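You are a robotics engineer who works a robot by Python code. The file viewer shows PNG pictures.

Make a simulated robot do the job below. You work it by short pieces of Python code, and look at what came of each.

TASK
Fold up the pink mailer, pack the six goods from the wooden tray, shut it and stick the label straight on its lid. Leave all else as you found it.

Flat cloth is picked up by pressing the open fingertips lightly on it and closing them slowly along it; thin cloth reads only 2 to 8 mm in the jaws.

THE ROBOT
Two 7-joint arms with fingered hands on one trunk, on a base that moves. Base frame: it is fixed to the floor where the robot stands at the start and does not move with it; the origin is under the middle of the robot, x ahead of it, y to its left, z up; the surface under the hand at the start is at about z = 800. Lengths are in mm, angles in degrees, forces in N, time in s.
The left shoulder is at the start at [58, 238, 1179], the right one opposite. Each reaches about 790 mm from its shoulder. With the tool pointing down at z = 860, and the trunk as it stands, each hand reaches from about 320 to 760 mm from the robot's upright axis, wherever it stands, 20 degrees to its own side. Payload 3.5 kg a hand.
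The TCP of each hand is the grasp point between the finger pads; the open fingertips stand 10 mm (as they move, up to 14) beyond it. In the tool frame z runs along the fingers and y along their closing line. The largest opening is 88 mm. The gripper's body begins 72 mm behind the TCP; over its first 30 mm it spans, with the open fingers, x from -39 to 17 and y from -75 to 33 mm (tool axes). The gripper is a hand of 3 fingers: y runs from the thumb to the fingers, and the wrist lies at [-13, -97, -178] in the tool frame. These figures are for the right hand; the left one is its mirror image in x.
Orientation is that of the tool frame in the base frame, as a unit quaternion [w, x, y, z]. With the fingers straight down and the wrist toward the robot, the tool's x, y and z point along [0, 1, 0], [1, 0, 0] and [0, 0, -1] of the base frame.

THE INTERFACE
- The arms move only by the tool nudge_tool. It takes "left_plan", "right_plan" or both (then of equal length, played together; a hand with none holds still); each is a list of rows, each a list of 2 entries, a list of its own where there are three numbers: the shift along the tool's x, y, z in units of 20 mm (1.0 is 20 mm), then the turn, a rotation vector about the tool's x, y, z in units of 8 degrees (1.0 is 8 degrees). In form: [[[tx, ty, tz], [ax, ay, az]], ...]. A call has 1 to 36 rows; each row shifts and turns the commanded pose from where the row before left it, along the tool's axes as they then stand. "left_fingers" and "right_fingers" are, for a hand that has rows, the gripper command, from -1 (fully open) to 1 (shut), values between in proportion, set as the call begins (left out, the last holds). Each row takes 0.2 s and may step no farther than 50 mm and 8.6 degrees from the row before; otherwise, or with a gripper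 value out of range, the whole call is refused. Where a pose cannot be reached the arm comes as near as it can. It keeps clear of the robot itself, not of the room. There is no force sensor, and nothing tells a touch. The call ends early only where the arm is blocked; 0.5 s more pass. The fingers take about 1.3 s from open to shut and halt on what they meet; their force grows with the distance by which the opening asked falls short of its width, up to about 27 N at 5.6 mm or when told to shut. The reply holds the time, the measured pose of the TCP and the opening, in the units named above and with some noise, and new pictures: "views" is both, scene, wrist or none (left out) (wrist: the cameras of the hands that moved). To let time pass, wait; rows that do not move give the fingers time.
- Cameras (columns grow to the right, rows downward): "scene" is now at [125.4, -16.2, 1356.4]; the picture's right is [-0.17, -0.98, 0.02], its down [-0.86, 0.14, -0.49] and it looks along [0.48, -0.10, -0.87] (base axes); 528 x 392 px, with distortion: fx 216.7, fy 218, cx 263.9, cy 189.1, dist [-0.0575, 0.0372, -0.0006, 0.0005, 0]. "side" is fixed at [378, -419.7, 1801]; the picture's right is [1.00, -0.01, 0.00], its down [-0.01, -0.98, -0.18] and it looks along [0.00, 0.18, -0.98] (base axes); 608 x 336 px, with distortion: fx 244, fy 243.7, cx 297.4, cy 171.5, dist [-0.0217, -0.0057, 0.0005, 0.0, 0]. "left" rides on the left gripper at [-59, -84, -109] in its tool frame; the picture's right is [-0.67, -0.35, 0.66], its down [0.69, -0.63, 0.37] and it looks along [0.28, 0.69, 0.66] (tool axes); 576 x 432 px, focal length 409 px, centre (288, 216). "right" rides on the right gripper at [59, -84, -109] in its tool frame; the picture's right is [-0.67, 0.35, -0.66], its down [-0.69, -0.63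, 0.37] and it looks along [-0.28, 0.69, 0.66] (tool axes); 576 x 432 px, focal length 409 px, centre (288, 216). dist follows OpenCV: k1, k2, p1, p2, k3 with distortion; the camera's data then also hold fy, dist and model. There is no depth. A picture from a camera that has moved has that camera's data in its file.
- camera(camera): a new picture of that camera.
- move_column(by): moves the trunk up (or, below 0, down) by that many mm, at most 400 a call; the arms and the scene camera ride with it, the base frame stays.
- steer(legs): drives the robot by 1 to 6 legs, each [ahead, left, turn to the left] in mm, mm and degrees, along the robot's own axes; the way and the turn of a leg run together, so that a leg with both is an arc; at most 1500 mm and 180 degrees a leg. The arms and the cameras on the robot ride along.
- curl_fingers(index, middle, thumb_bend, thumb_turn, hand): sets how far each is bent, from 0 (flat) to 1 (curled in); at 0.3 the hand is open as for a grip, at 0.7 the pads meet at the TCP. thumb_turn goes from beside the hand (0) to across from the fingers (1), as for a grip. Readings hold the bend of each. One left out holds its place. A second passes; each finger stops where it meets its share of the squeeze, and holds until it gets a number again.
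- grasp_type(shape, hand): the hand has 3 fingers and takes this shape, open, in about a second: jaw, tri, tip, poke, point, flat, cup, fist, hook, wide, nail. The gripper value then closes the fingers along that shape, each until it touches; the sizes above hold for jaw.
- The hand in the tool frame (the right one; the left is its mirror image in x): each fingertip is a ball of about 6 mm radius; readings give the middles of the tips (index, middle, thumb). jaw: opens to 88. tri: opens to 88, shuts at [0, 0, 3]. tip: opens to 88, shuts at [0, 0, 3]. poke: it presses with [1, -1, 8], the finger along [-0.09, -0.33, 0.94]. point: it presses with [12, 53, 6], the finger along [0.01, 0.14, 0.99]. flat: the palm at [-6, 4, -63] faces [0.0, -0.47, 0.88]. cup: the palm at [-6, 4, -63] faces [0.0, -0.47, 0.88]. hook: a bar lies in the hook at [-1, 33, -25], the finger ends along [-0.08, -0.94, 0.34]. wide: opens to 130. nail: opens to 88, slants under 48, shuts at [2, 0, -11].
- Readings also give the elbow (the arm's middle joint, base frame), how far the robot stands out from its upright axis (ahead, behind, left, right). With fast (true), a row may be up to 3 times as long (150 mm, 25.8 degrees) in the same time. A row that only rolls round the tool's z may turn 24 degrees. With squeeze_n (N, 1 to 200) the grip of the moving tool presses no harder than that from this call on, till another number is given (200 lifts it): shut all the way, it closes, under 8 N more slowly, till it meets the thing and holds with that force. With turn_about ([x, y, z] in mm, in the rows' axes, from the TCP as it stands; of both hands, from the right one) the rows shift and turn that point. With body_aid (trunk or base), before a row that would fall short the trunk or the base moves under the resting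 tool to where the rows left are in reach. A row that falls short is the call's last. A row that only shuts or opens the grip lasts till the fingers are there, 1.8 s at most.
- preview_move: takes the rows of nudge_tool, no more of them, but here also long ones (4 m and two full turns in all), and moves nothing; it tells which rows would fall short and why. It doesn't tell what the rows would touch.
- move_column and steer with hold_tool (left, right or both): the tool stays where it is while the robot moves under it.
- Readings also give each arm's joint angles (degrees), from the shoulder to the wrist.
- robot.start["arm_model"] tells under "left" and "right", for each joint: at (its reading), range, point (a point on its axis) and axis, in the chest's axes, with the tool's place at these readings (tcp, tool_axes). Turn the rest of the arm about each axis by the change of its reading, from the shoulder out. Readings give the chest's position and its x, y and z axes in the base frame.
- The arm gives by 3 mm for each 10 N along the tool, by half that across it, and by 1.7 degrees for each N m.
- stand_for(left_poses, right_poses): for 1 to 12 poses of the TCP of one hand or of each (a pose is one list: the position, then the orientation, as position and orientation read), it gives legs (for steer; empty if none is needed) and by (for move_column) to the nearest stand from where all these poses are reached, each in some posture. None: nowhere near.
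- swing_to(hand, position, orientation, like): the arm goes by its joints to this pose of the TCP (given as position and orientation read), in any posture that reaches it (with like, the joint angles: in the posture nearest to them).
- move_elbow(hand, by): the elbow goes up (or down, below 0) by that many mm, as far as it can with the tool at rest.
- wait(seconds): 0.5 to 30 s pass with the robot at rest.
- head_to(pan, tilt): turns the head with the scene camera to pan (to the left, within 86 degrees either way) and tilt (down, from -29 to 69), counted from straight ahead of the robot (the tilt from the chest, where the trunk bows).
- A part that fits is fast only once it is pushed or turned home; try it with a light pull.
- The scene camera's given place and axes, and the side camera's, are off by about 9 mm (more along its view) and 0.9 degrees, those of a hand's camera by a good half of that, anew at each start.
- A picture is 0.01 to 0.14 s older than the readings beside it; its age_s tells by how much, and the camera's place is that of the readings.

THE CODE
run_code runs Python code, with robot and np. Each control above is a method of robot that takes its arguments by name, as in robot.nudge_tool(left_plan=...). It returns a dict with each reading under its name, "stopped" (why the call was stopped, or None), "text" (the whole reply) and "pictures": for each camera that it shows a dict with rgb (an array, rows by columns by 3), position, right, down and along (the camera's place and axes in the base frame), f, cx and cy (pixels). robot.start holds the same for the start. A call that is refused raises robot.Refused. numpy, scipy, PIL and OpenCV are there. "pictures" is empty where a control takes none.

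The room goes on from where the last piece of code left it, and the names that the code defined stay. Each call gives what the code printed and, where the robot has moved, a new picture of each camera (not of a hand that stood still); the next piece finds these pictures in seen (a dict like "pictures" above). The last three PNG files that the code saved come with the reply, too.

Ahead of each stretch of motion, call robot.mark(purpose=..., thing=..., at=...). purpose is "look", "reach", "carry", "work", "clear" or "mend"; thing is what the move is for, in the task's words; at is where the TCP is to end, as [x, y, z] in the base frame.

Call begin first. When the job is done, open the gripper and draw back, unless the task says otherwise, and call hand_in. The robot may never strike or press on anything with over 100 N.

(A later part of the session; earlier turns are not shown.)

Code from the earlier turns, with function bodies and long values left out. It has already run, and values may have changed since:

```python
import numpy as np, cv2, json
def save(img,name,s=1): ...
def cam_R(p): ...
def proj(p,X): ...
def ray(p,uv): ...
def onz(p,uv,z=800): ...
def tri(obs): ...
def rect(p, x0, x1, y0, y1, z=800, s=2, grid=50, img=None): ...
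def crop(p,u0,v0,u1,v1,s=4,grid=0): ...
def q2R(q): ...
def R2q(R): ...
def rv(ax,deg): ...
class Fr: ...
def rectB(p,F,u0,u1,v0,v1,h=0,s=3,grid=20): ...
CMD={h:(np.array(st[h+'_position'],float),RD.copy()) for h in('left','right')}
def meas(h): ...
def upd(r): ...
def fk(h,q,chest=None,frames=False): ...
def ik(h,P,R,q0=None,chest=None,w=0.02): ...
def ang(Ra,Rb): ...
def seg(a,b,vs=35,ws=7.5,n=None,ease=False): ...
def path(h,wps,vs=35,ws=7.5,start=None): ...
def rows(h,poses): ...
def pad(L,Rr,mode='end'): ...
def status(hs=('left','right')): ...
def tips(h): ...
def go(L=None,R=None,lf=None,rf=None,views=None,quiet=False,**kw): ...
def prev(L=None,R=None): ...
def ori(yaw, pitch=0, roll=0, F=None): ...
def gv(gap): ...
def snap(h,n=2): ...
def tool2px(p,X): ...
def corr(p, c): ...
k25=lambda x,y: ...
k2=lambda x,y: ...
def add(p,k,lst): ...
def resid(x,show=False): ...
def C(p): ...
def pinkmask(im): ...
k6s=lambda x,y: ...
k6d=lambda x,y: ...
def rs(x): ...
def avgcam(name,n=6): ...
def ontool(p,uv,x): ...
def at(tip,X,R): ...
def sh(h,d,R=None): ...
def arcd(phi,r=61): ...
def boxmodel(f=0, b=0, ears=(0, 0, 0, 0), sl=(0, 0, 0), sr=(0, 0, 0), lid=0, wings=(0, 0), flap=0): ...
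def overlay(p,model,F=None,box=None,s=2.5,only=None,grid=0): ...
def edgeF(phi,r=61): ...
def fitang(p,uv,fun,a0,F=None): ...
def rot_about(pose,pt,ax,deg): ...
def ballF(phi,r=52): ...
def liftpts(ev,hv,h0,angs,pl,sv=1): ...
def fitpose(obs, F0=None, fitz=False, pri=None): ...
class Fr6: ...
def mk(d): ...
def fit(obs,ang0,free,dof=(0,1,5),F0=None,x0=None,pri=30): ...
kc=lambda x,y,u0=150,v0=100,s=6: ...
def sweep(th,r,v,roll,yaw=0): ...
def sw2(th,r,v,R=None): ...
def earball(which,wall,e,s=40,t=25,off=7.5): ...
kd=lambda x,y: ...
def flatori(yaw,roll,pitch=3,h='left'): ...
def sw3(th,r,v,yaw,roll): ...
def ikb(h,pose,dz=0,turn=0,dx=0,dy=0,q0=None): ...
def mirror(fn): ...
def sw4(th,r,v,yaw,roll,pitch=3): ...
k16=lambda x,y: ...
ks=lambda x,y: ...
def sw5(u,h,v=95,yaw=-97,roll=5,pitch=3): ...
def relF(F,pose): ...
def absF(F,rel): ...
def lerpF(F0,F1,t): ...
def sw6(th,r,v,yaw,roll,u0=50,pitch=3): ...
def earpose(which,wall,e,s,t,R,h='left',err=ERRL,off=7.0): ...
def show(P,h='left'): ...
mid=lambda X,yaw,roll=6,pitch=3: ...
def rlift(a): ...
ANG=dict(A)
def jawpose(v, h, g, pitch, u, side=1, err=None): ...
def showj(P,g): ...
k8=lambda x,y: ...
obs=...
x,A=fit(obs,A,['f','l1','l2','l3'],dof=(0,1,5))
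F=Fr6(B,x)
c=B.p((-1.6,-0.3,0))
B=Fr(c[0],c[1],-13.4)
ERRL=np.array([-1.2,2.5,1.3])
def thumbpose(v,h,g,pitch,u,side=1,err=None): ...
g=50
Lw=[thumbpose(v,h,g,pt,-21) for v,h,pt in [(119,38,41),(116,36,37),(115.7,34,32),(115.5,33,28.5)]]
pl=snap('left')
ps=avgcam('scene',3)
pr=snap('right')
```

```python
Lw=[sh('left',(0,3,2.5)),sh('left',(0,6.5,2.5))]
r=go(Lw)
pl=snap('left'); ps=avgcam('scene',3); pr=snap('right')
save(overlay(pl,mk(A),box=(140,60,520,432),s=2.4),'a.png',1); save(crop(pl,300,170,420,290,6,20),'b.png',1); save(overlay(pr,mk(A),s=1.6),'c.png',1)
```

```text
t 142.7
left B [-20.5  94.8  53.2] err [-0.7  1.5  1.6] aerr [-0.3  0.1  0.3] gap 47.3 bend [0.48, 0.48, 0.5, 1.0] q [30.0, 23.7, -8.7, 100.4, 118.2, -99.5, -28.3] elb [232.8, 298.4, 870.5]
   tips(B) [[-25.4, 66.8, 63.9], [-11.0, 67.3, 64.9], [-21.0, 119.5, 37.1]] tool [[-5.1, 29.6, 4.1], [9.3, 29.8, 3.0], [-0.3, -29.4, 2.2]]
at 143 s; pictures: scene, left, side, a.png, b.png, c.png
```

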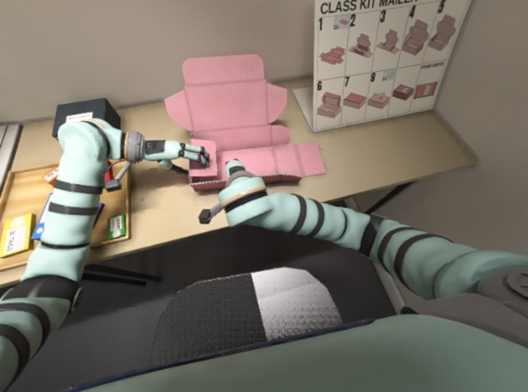

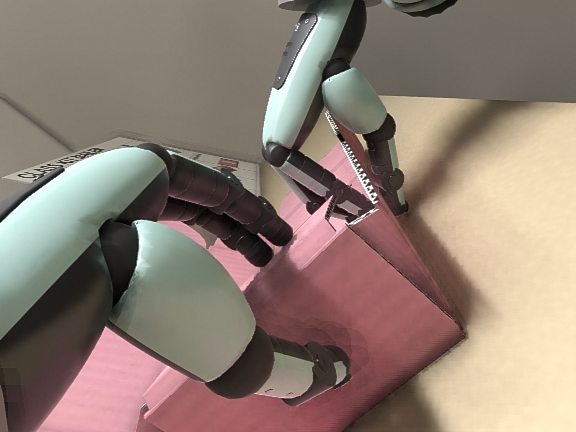

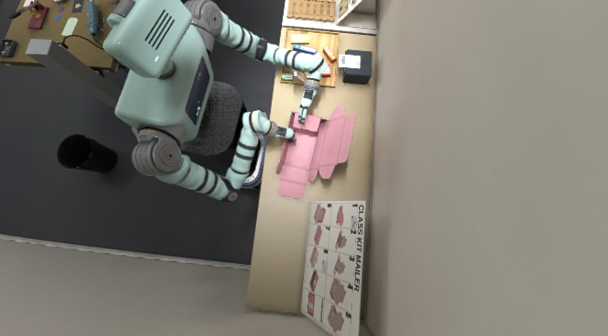

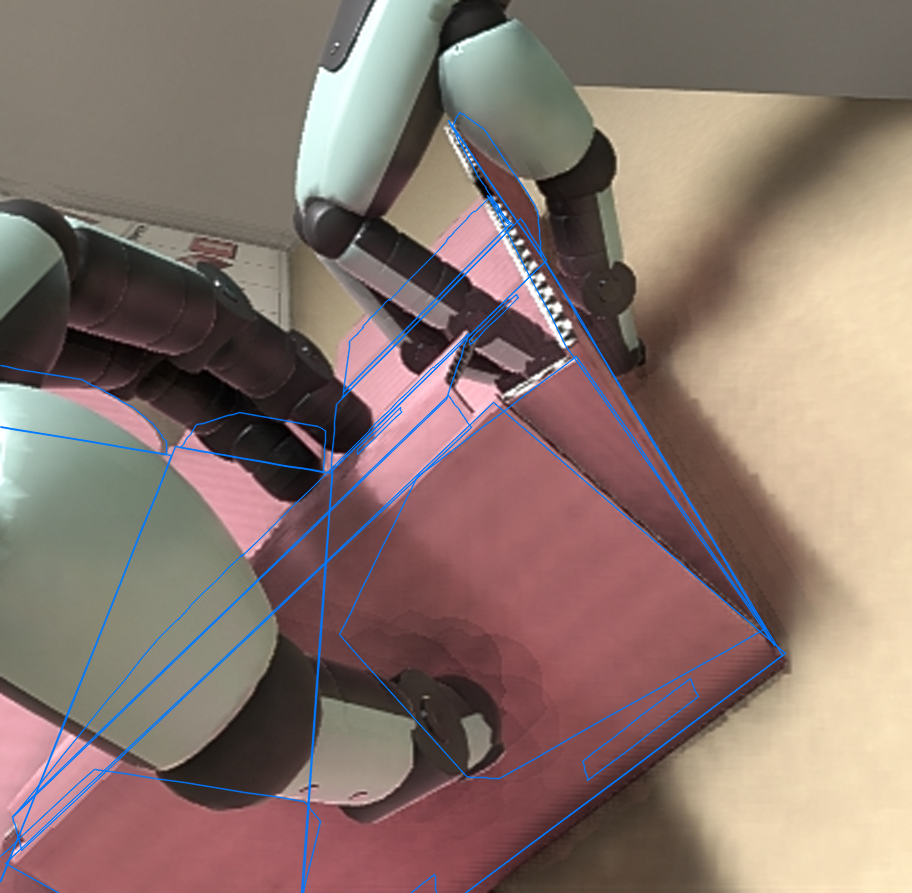

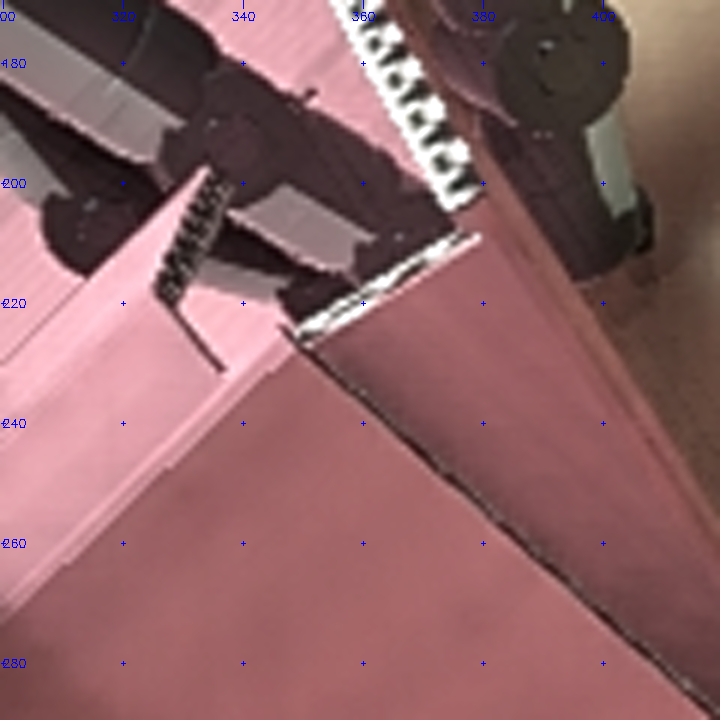

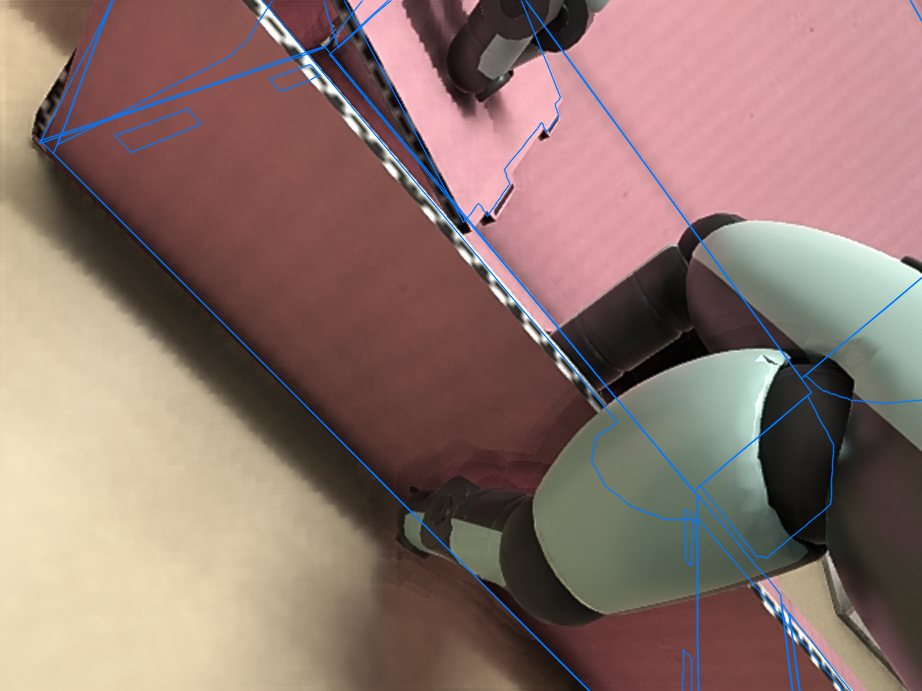

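```python
ERRL=np.array([-0.8,1.8,1.6])
g=40
Lw=[jawpose(68.5,57.5,44,24.5,-20),jawpose(69.5,50.5,g,20.5,-20)]
showj(Lw,g)
r=go(Lw,lf=gv(g))
pl=snap('left'); ps=avgcam('scene',3); pr=snap('right')
A.update(l1=88,l2=63,l3=64)
save(overlay(pl,mk(A),box=(140,60,520,432),s=2.4),'a.png',1); save(overlay(ps,mk(A),box=(160,100,280,210),s=8),'b.png',1); save(overlay(pr,mk(A),s=1.6),'c.png',1)
```

```text
[[-21.0, 69.0, 55.0], [-21.0, 116.0, 34.0]]
[[-21.0, 68.0, 49.0], [-21.0, 116.0, 31.0]]
t 144.4
left B [-21.9  95.   45.4] err [-0.7  2.3  2.6] aerr [-0.4  0.1  0.6] gap 39.3 bend [0.52, 0.5, 0.52, 1.0] q [32.0, 25.8, -12.6, 102.6, 113.0, -100.2, -22.9] elb [244.2, 299.6, 878.3]
   tips(B) [[-26.5, 69.5, 52.1], [-13.4, 67.2, 52.5], [-22.4, 116.4, 34.4]] tool [[-4.9, 26.1, 2.8], [8.2, 28.6, 3.3], [-0.2, -23.9, 2.6]]
at 144 s; pictures: scene, left, side, a.png, b.png, c.png
```

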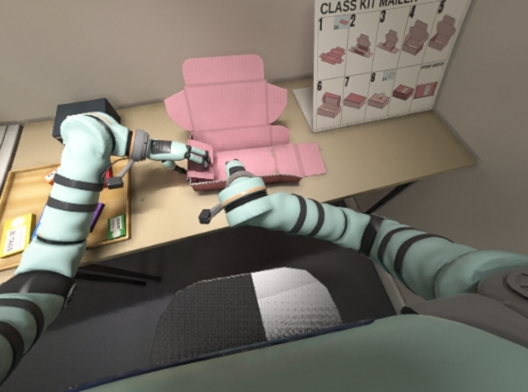

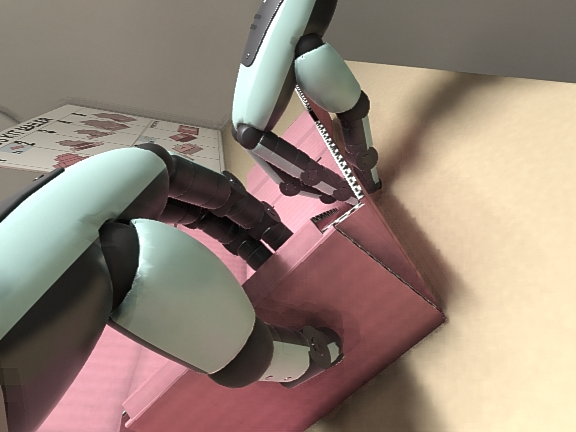

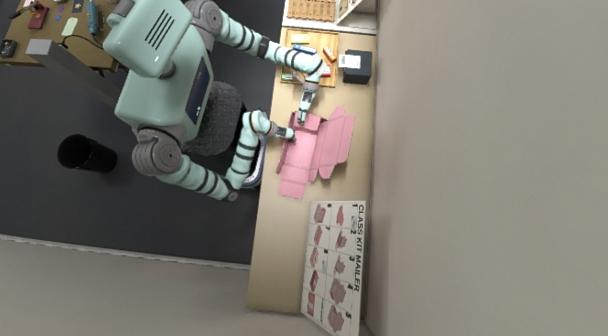

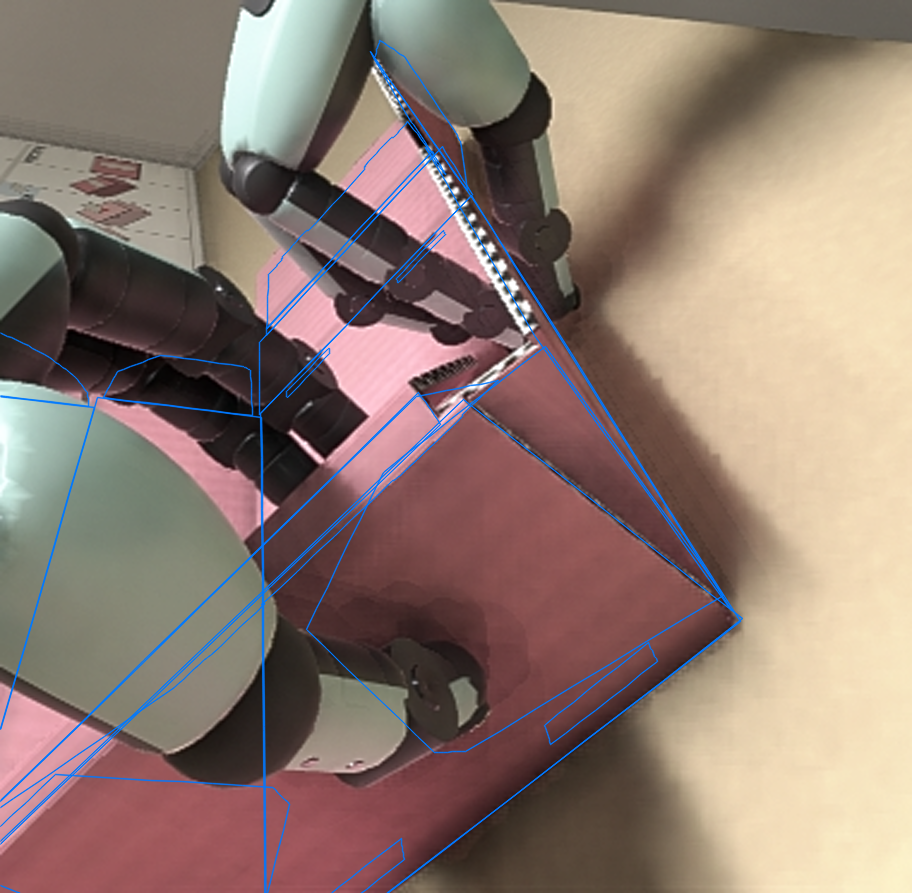

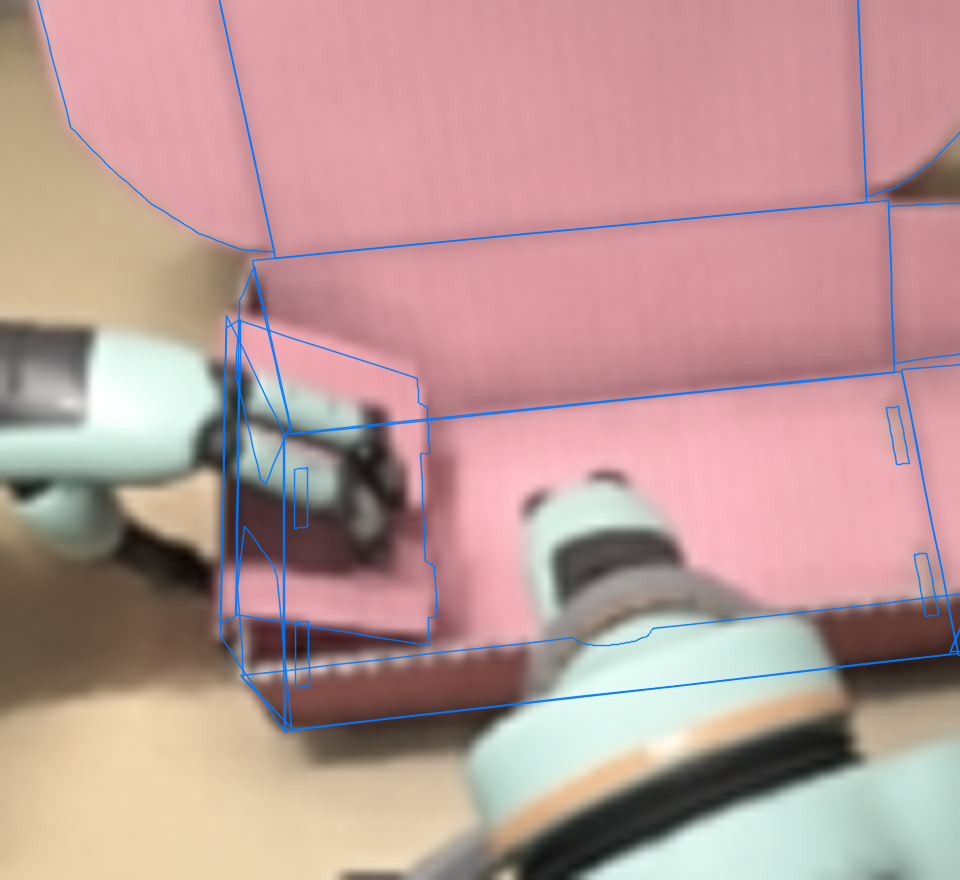

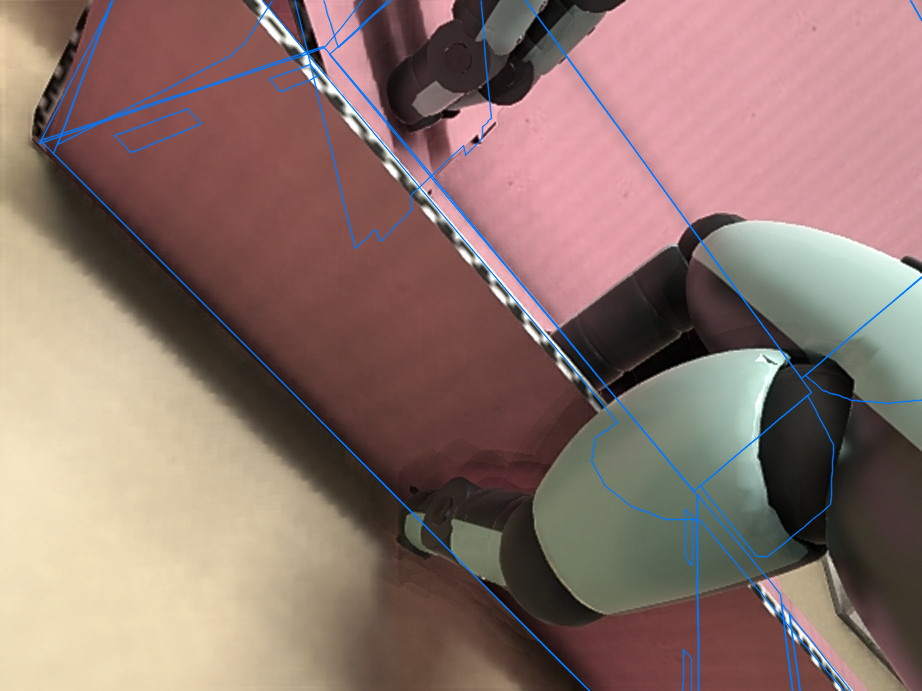

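```python
ERRL=np.array([-0.8,2.0,2.0])
g=27
Lw=[jawpose(74.5,42,32,15,-20),jawpose(77.5,36.5,g,10.5,-20)]
showj(Lw,g)
r=go(Lw,lf=gv(g))
pl=snap('left'); ps=avgcam('scene',3); pr=snap('right')
A.update(l1=88,l2=76,l3=76)
save(overlay(pl,mk(A),box=(140,60,520,432),s=2.4),'a.png',1); save(overlay(ps,mk(A),box=(160,100,280,210),s=8),'b.png',1)
Rup=[(B.p((-56,5,30)),ori(7,9)),(B.p((-52,6,60)),ori(5,9)),(B.p((-40,8,100)),ori(3,14))]
def hook(u,h,v=12,pitch=25,g=60): return at((-2,g/2+5.5,3),(u,v,h),ori(0,pitch))
Rw=path('right',Rup+[hook(60,190),hook(150,215),hook(192,208),hook(190,184),hook(100,184),hook(20,184)],vs=45)
r=prev(R=Rw); q=None
for p in Rw[::2]:
    q,e,a=ik('right',p[0],p[1],q); print(B.inv(p[0]).round(0),q.round(0),round(e,1))
```

```text
[[-21.0, 75.0, 39.0], [-21.0, 112.0, 30.0]]
[[-21.0, 76.0, 34.0], [-21.0, 113.0, 28.0]]
t 145.3
left B [-23.6  95.   44.5] err [-2.4  0.2 10.5] aerr [-1.4  0.   0.3] gap 40.2 bend [0.51, 0.49, 0.54, 1.0] q [35.4, 27.4, -16.8, 104.3, 108.7, -103.6, -15.5] elb [257.4, 298.9, 890.6]
   tips(B) [[-28.0, 67.7, 47.8], [-14.8, 66.5, 47.3], [-23.6, 115.3, 38.1]] tool [[-4.5, 27.3, 2.4], [8.7, 28.5, 3.1], [0.2, -21.2, 2.1]]
every row is in reach
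right fingertips at the last pose, as now bent (base frame): [[405.0, -80.0, 969.0], [400.0, -94.0, 970.0], [394.0, -83.0, 966.0]]
[-56.   5.  30.] [  36.   17.  -52.  124.   36. -125.  101.] 0.0
[-40.   8. 100.] [  38.    7.  -45.  127.   37. -140.  101.] 0.0
[  4.  12. 152.] [  47.    8.  -41.  123.   35. -138.  100.] 0.0
[ 57.  14. 186.] [  56.   11.  -38.  115.   36. -131.   98.] 0.0
[117.  14. 203.] [  64.   15.  -36.  104.   37. -119.   93.] 0.0
[157.  14. 172.] [  65.   17.  -40.   94.   32. -105.   90.] 0.0
[ 67.  14. 172.] [  54.   11.  -39.  113.   32. -125.   95.] 0.0
[-13.  14. 172.] [  44.    2.  -42.  127.   28. -141.   96.] 0.0
at 145 s; pictures: scene, left, side, a.png, b.png
```

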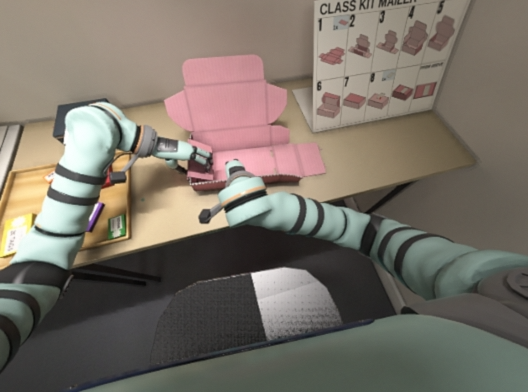

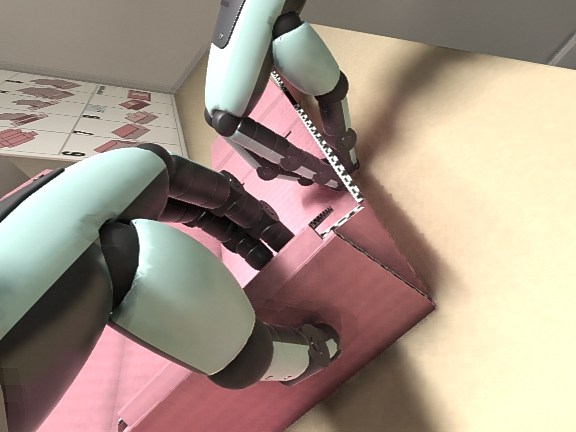

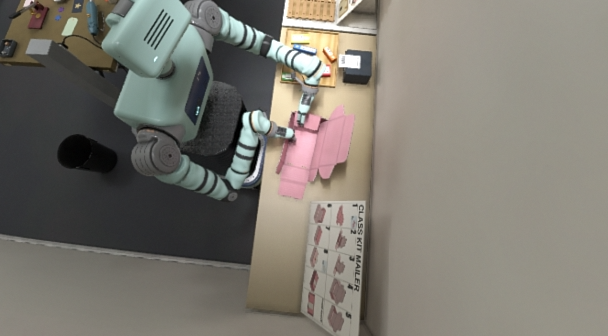

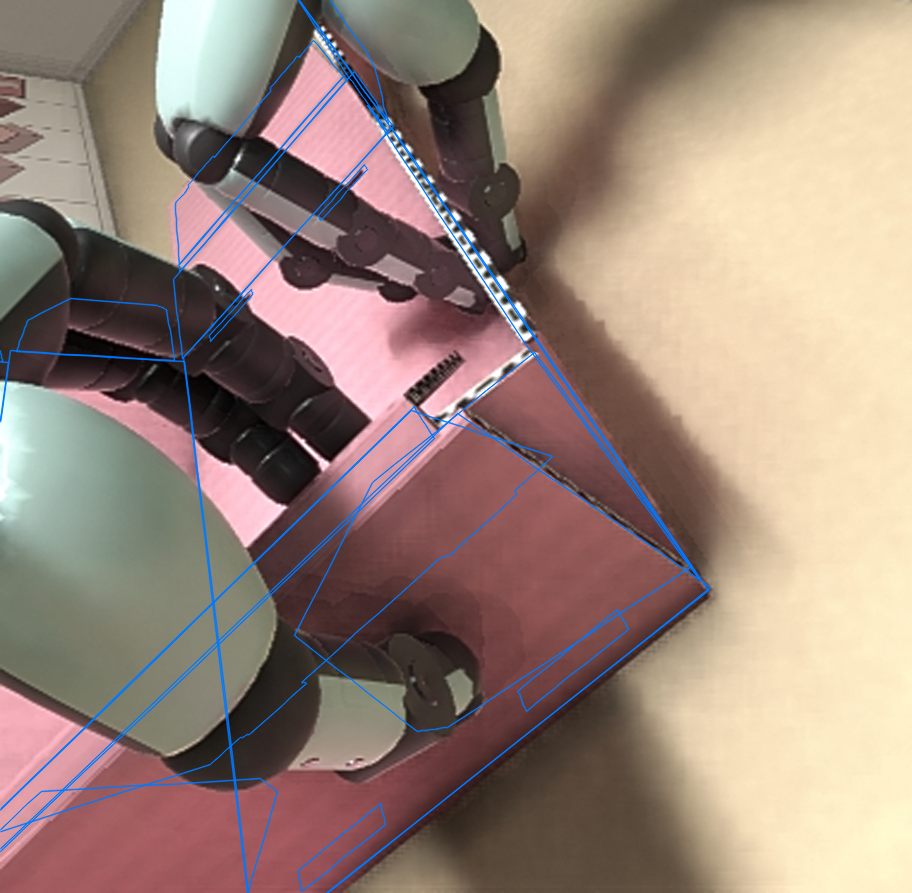

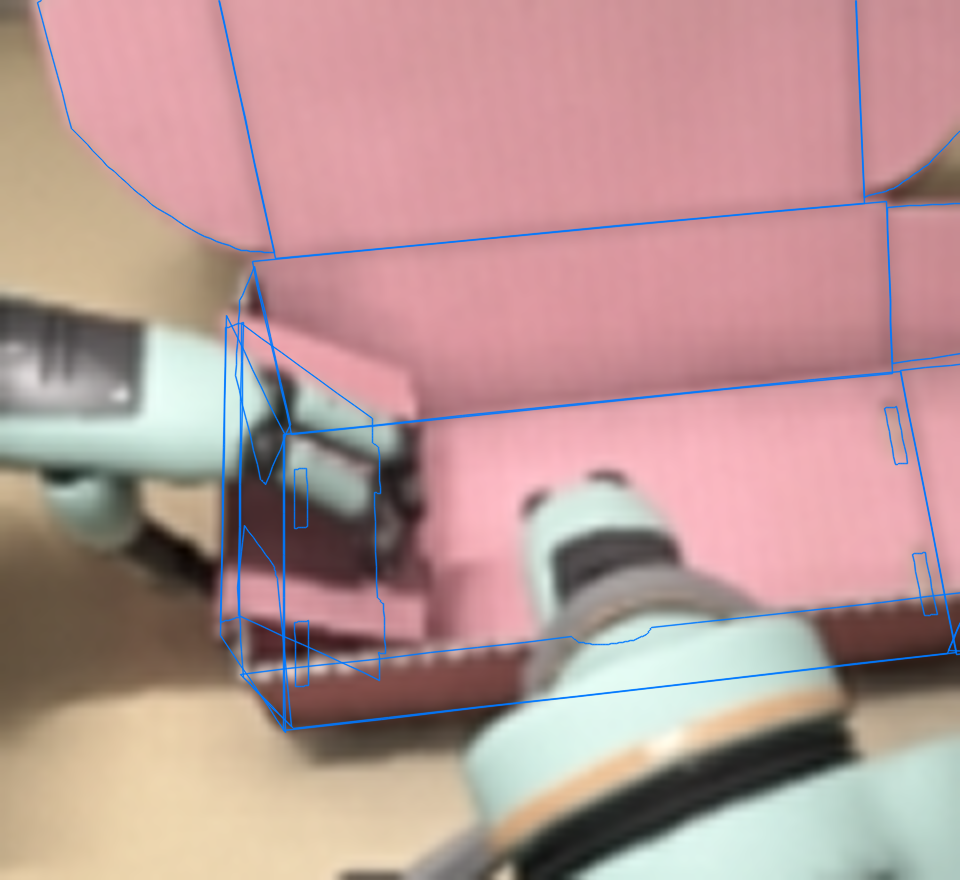

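```python
ps=avgcam('scene',10); pd=avgcam('side',10)
A.update(l1=88,l2=60,l3=69)
save(np.hstack([crop(pl,90,380,170,432,7,20),cv2.resize(crop(ps,175,118,225,158,10,10),(455,364))]),'a.png',1)
save(np.hstack([crop(pr,130,0,340,160,3,20),overlay(pr,mk(A),box=(130,0,340,160),s=3,only=['eBL','innerL','back','floor'])]),'b.png',1)
save(np.hstack([crop(pd,280,95,345,145,9,10),overlay(pd,mk(A),box=(280,95,345,145),s=9,only=['eBL','innerL','back','outerL'])]),'c.png',1)
```

```text
at 145 s; pictures: a.png, b.png, c.png
```

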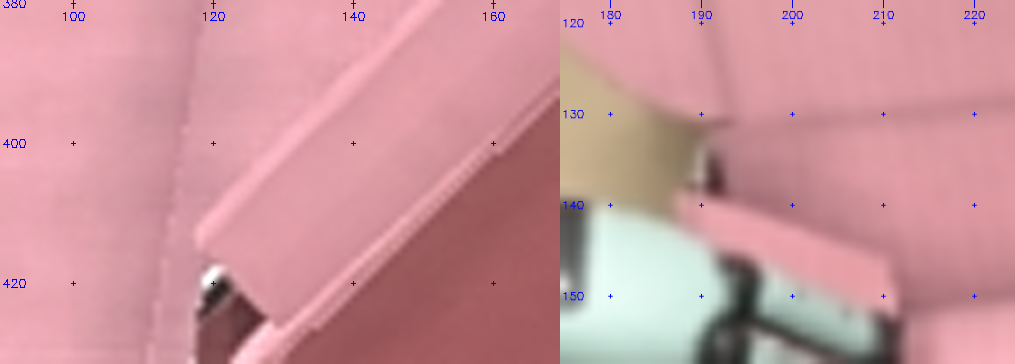

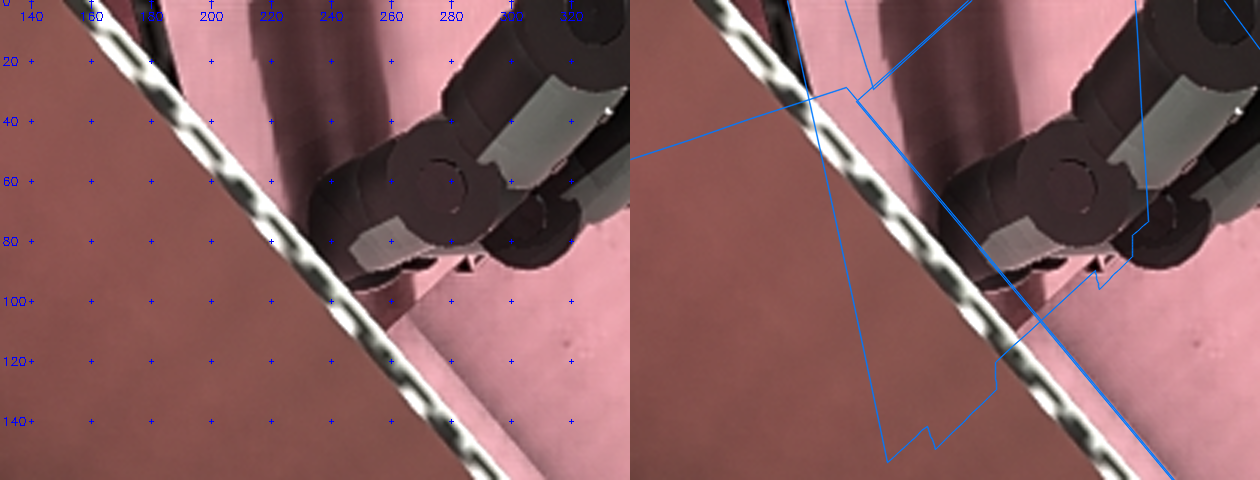

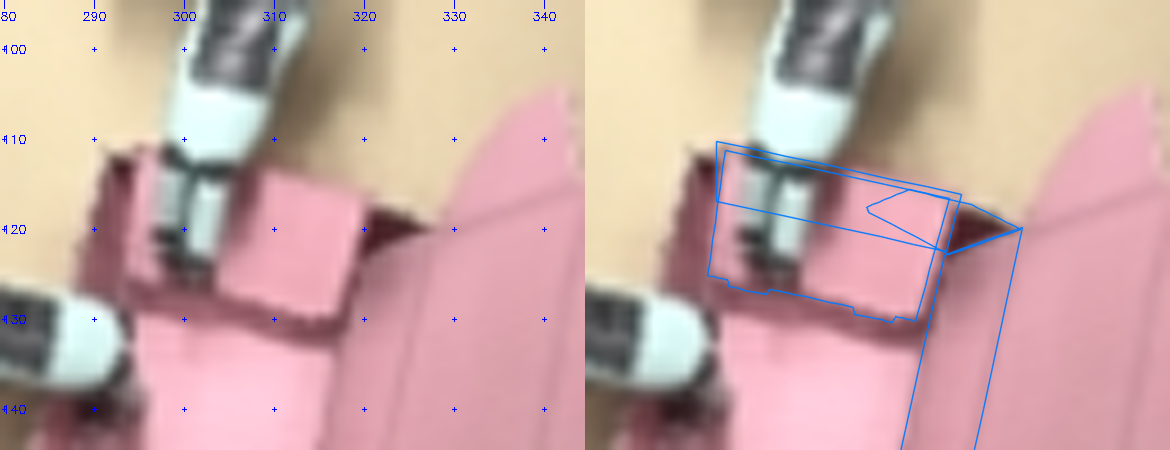

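```python
ERRR=np.array([-0.3,2.8,0.8])
def hook(u,h,v=25,pitch=25,g=60): return at((-2,g/2+5.5,3),np.array((u,v,h))-ERRR,ori(0,pitch))
Rw=[(B.p(np.array(X)-ERRR),ori(y,p_)) for X,y,p_ in [((-55,4,14),6,9),((-55,4,18),6,9),((-54,4,26),5,9),((-50,5,37),4,9),((-41,6,47),2,9),((-32,6,51),0,9),((-28.5,6,52),0,9),((-34,6,57),0,9),((-38,7,76),0,11),((-30,10,108),0,15)]]
n0=len(Rw)
Rw+=path('right',[hook(50,175,18,22),hook(130,212,24),hook(186,210),hook(192,200),hook(188,184)],vs=48,start=Rw[-1])
Lw=[CMD['left']]*(n0-1)+[jawpose(73,46,34,16,-20),jawpose(69,55,42,22,-20),jawpose(67.5,60,42,26,-20)]
print(len(Rw)); showj(Lw[-1:],40)
for p in Rw[n0:]: print(B.inv(p[0]+p[1]@np.array([0,35.5,3])).round(0),B.inv(p[0]+p[1]@np.array([0,-36,3])).round(0))
print(mk(ANG)['flap'][[0,3]].round(0))
```

```text
18
[[-21.0, 66.0, 58.0], [-21.0, 113.0, 35.0]]
[ 28.  12. 144.] [-40.  12. 121.]
[ 50.  17. 174.] [-16.  17. 147.]
[ 90.  20. 193.] [ 25.  20. 164.]
[130.  23. 211.] [ 65.  23. 181.]
[158.  24. 210.] [ 93.  24. 180.]
[186.  24. 209.] [121.  24. 179.]
[192.  24. 199.] [127.  24. 169.]
[188.  24. 183.] [123.  24. 153.]
[[145.  92. 145.]
 [174.  77. 191.]]
at 145 s; pictures: none, as the robot has not moved
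```

```python
robot.mark(purpose='work',thing='front wall of the pink mailer (nudge upright)',at=list(map(float,Rw[6][0])))
go(R=Rw[:n0],rf=gv(60),quiet=True)
robot.mark(purpose='reach',thing='flap of the pink mailer (to pull the back wall upright)',at=list(map(float,Rw[-1][0])))
Lw=[jawpose(71,47,40,15,-20),jawpose(69,55,44,21,-20),jawpose(67.5,60,44,26,-20)]
go(Lw,Rw[n0:],lf=gv(45))
pl=snap('left'); ps=avgcam('scene',3); pr=snap('right')
A.update(l1=88,l2=55,l3=55,f=83)
save(overlay(pl,mk(A),box=(60,60,520,432),s=2),'a.png',1); save(overlay(ps,mk(A),box=(120,20,360,220),s=4),'b.png',1); save(overlay(pr,mk(A),s=1.6),'c.png',1)
```

```text
t 151.1
left B [-20.9  92.9  50.9] err [0.3 1.4 2.3] aerr [-0.1  0.1  0.3] gap 43.4 bend [0.49, 0.48, 0.53, 1.0] q [30.3, 24.3, -10.0, 101.9, 116.3, -99.5, -26.3] elb [232.6, 296.8, 870.5]
   tips(B) [[-24.7, 65.8, 61.6], [-11.3, 63.2, 61.8], [-21.4, 113.6, 37.8]] tool [[-4.0, 29.1, 2.3], [9.4, 31.6, 3.3], [-0.4, -24.3, 2.7]]
right B [156.   28.3 168.4] err [ 1.1  4.1 -2.5] aerr [-0.4 -0.   0.2] gap 59.7 bend [0.43, 0.43, 0.42, 0.99] q [67.1, 16.2, -42.4, 94.1, 32.8, -107.1, 93.0] elb [248.0, -303.1, 976.1]
   tips(B) [[188.2, 35.5, 180.0], [189.9, 19.5, 181.2], [123.4, 28.2, 150.4]] tool [[7.0, 34.1, 3.1], [-9.0, 36.1, 2.8], [0.1, -37.1, 2.5]]
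at 151 s; pictures: scene, right, left, side, a.png, b.png, c.png
```

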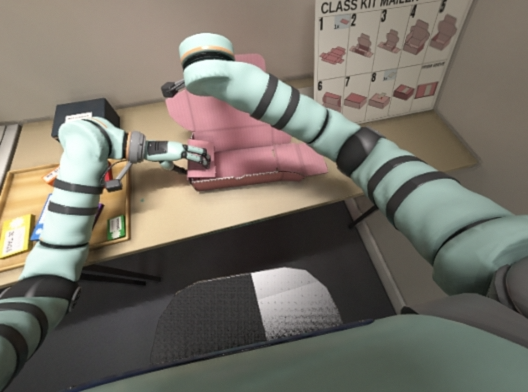

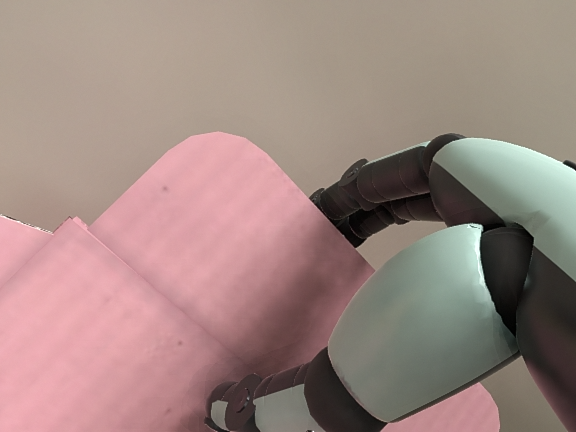

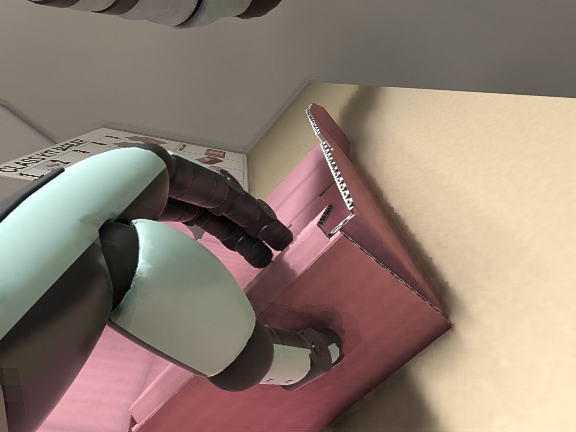

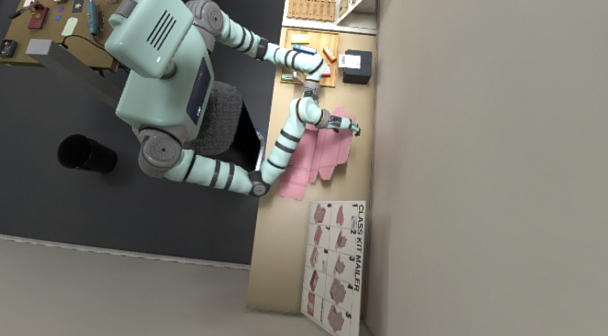

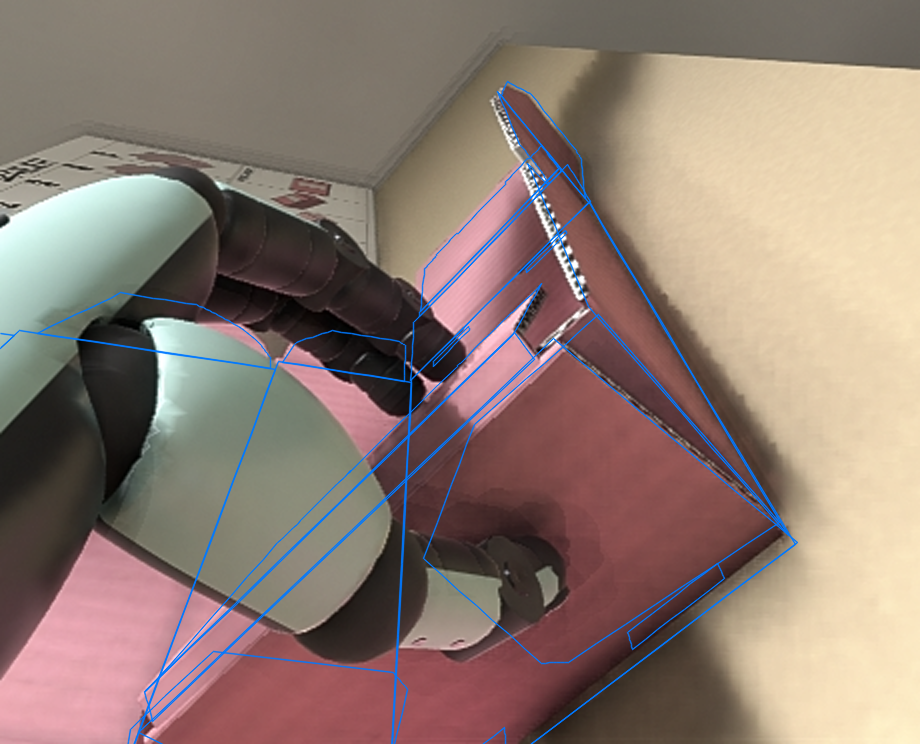

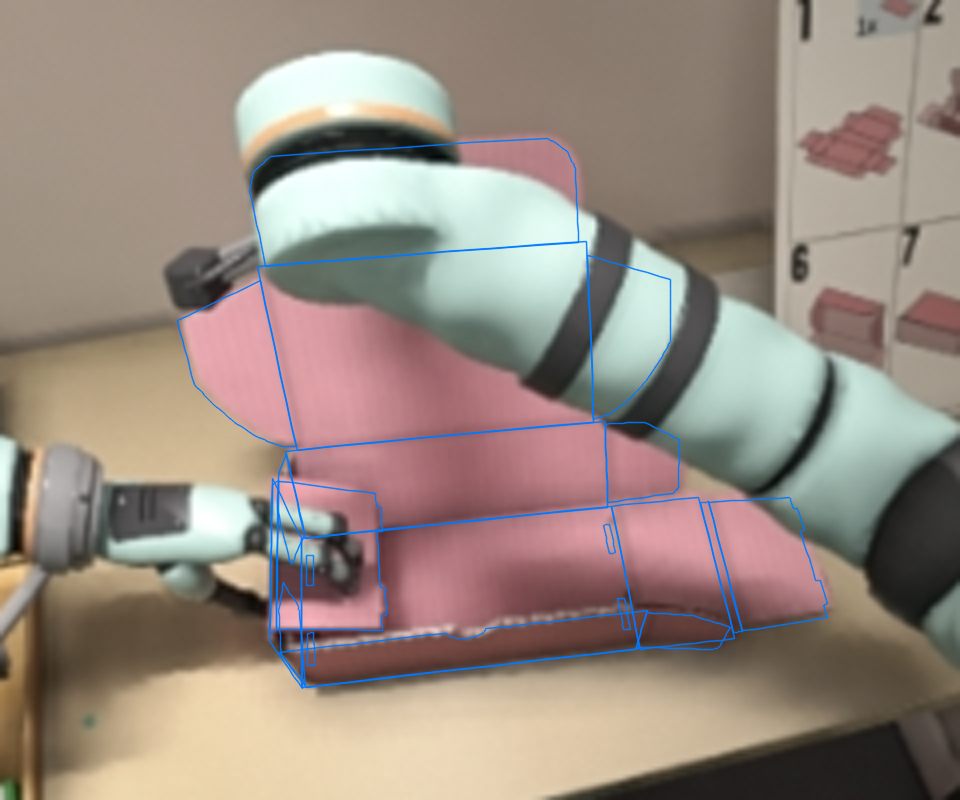

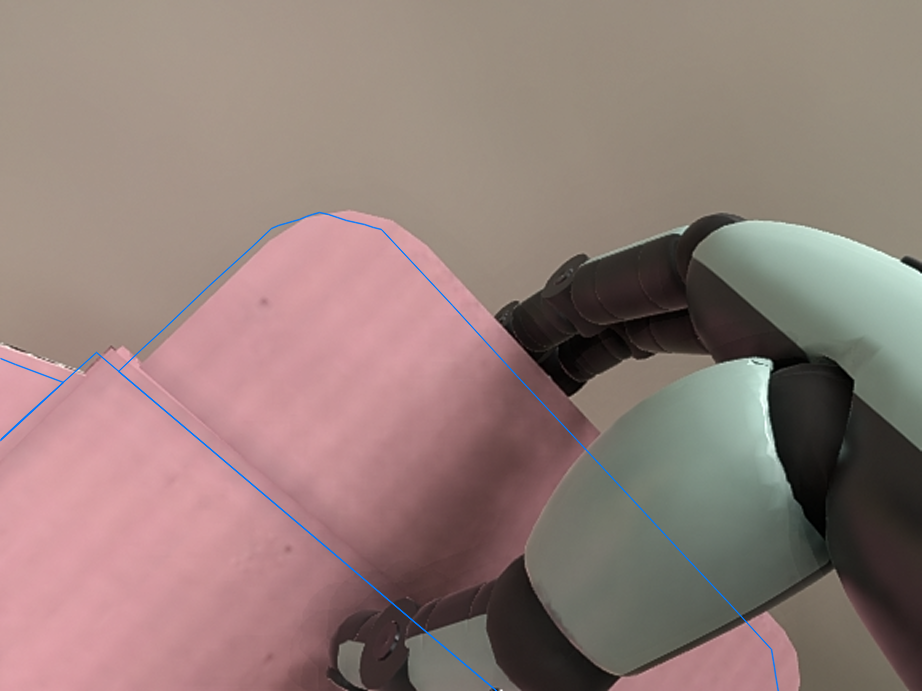

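```python
ERRR=np.array([0.5,3.5,-1.5])
Rw=[hook(u,h) for u,h in [(176,183),(158,189),(136,195),(112,199),(88,200),(66,198),(48,195),(38,193)]]
robot.mark(purpose='work',thing='back wall of the pink mailer (pull upright by the lid)',at=list(map(float,Rw[-1][0])))
go(R=Rw); status(['left'])
pl=snap('left'); ps=avgcam('scene',3); pr=snap('right'); pd=avgcam('side',3)
A.update(b=80,lid=20,flap=5)
save(overlay(pl,mk(A),s=1.6),'a.png',1); save(overlay(ps,mk(A),box=(120,20,360,220),s=4),'b.png',1); save(overlay(pr,mk(A),s=1.6),'c.png',1)
```

```text
t 153.2
right B [  4.3  26.9 182.3] err [0.2 3.4 0.1] aerr [-0.3 -0.1  0.1] gap 59.7 bend [0.43, 0.43, 0.42, 0.99] q [50.6, 2.8, -42.0, 123.0, 34.2, -144.6, 102.0] elb [191.9, -247.3, 900.6]
   tips(B) [[38.0, 31.8, 194.2], [38.2, 18.0, 195.1], [-28.2, 26.8, 164.3]] tool [[4.8, 35.6, 3.5], [-9.0, 36.1, 2.8], [0.1, -37.1, 2.5]]
left B [-21.   93.1  50.9] err [0.2 1.6 2.3] aerr [-0.1  0.1  0.3] gap 42.0 bend [0.5, 0.51, 0.5, 1.0] q [30.3, 24.3, -10.0, 101.8, 116.4, -99.5, -26.4] elb [232.0, 299.9, 869.4]
   tips(B) [[-25.6, 66.2, 60.2], [-12.2, 67.0, 60.5], [-21.1, 113.6, 39.6]] tool [[-4.7, 28.2, 3.5], [8.7, 27.7, 2.8], [0.1, -23.4, 1.1]]
at 153 s; pictures: scene, right, side, a.png, b.png, c.png
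```

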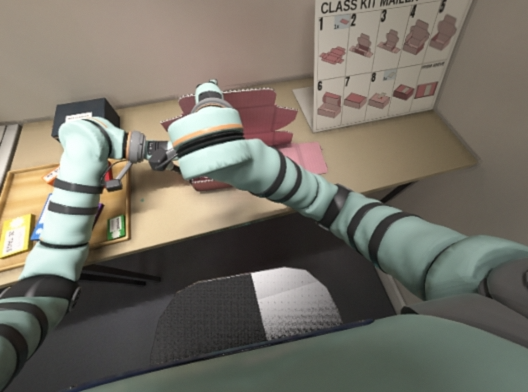

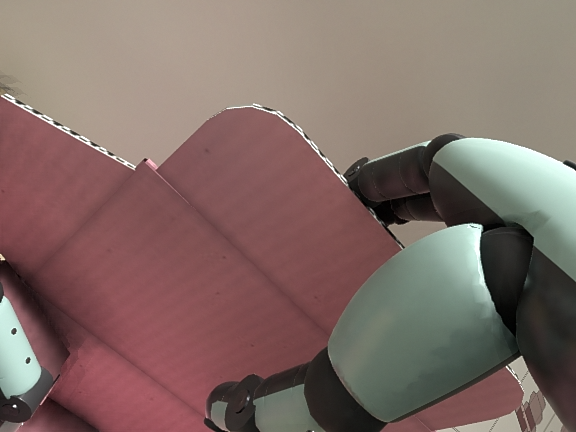

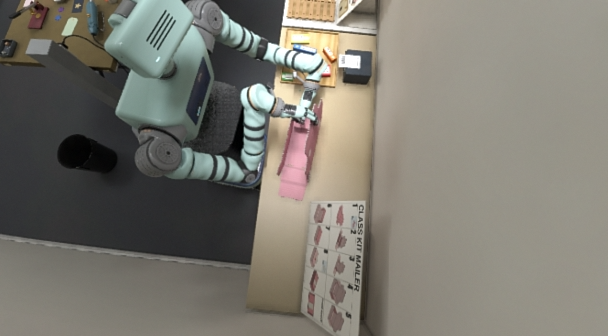

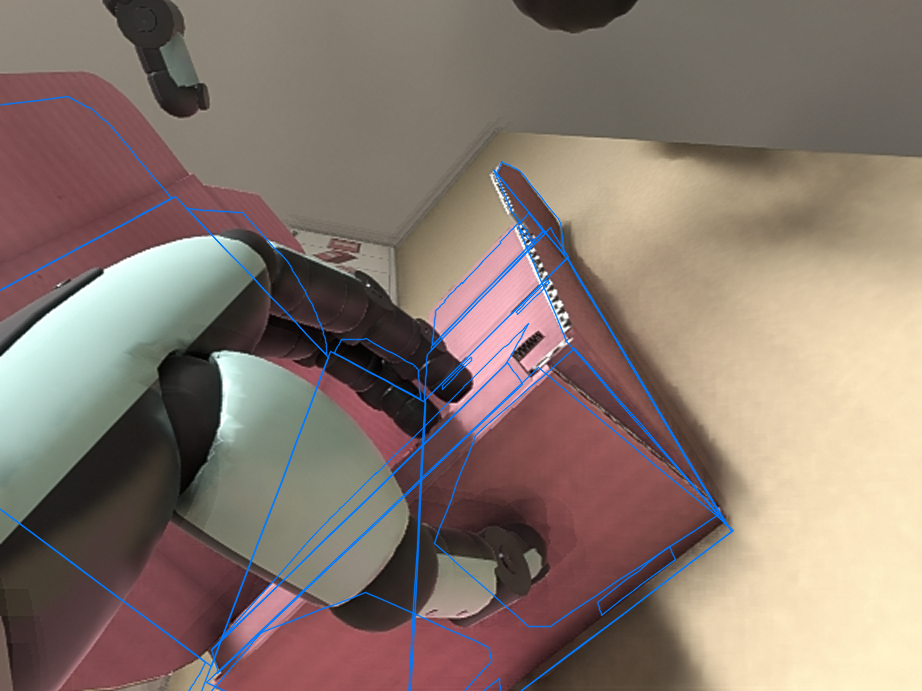

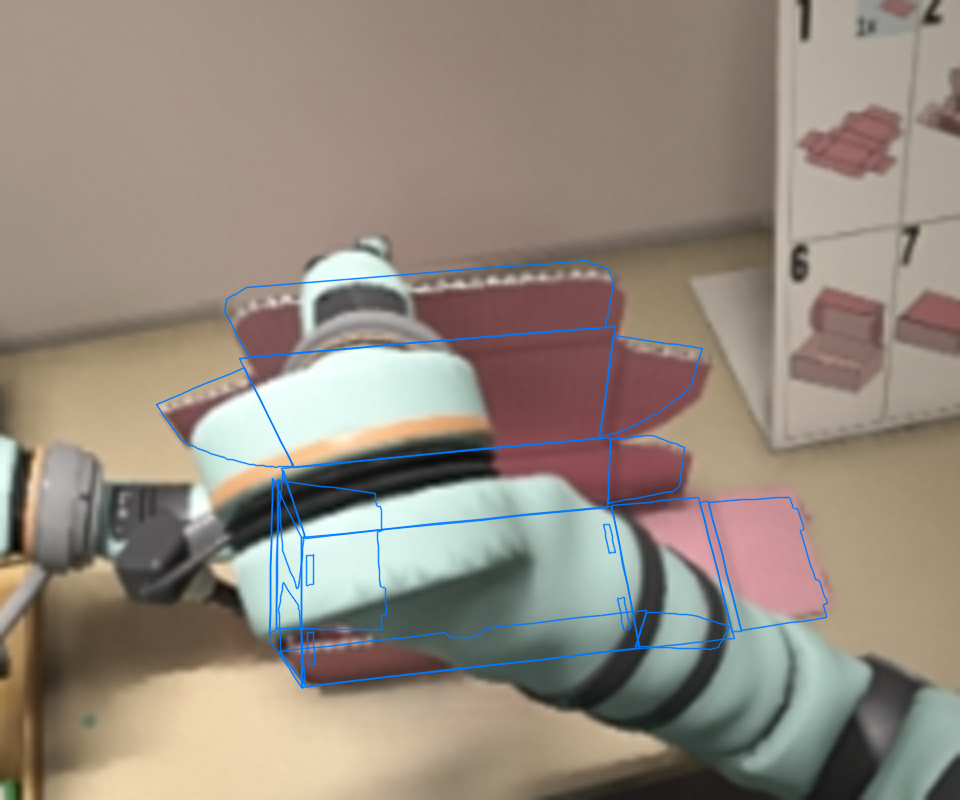

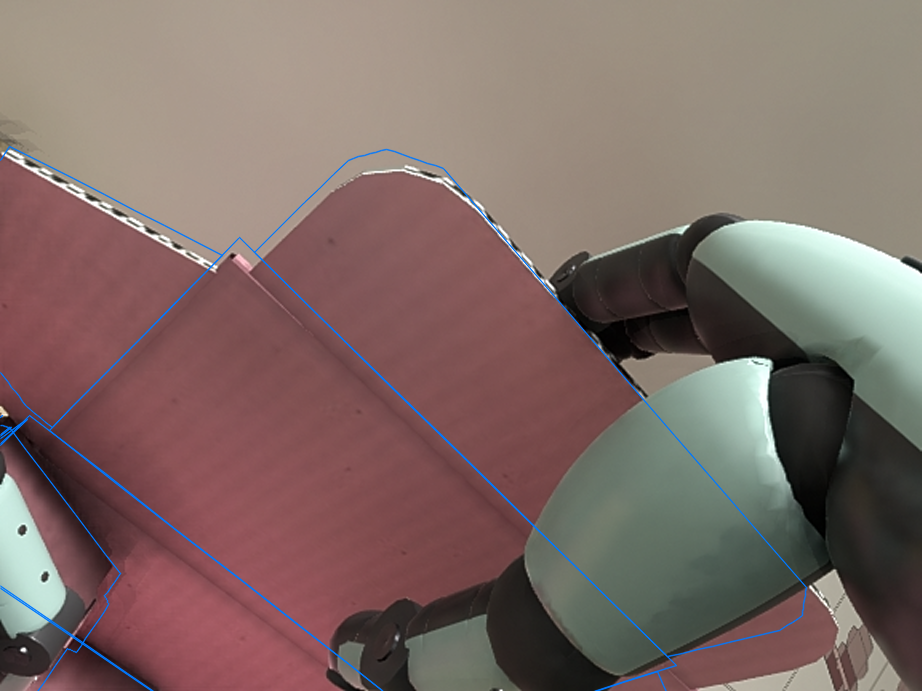

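```python
k4=lambda x,y:(120+x/4-.5,20+y/4-.5)
obs=[(pr,k16(235,255),'lid',1),(pr,k16(8,152),'wL',6),(pl,k16(192,175),'lid',2),(pl,k16(723,521),'floor',3),(pl,k16(568,342),'front',1),(pl,k16(552,366),'outerL',2),(pl,k16(517,224),'innerR',10),
(ps,k4(712,364),'wR',6),(ps,k4(692,455),'eBR',3),(ps,k4(795,485),'innerR',1),(ps,k4(826,612),'innerR',10),(ps,k4(622,340),'lid',2),(ps,k4(612,442),'back',2),(ps,k4(303,686),'floor',3)]
x,A=fit(obs,A,['b','lid','f','l1','wL','eBR'],dof=(0,1,2,3,4,5))
F=Fr6(B,x)
save(overlay(pl,mk(A),F,s=1.6),'a.png',1); save(overlay(ps,mk(A),F,box=(120,20,360,220),s=4),'b.png',1); save(overlay(pd,mk(A),F,box=(260,90,350,210),s=7),'c.png',1)
for uv in [(-56.5,107),(56.5,107),(56.5,-107),(-56.5,-107)]: print(uv,B.inv(F.p((uv[0],uv[1],0))).round(1))
```

```text
pose [ 2.9 -2.9 -0.3  0.4 -2.4  1. ] {'b': 88.0, 'lid': 12.6, 'f': 85.0, 'l1': 84.6, 'wL': -2.3, 'eBR': 1.7} res [1.2 1.  0.7 1.7 0.6 0.3 2.1 1.7 0.3 2.4 0.7 1.3 1.3 1.8]
(-56.5, 107) [-55.4 103.1  -1.9]
(56.5, 107) [ 57.5 105.    2.9]
(56.5, -107) [  61.2 -108.9    1.2]
(-56.5, -107) [ -51.7 -110.8   -3.5]
at 153 s; pictures: a.png, b.png, c.png
```

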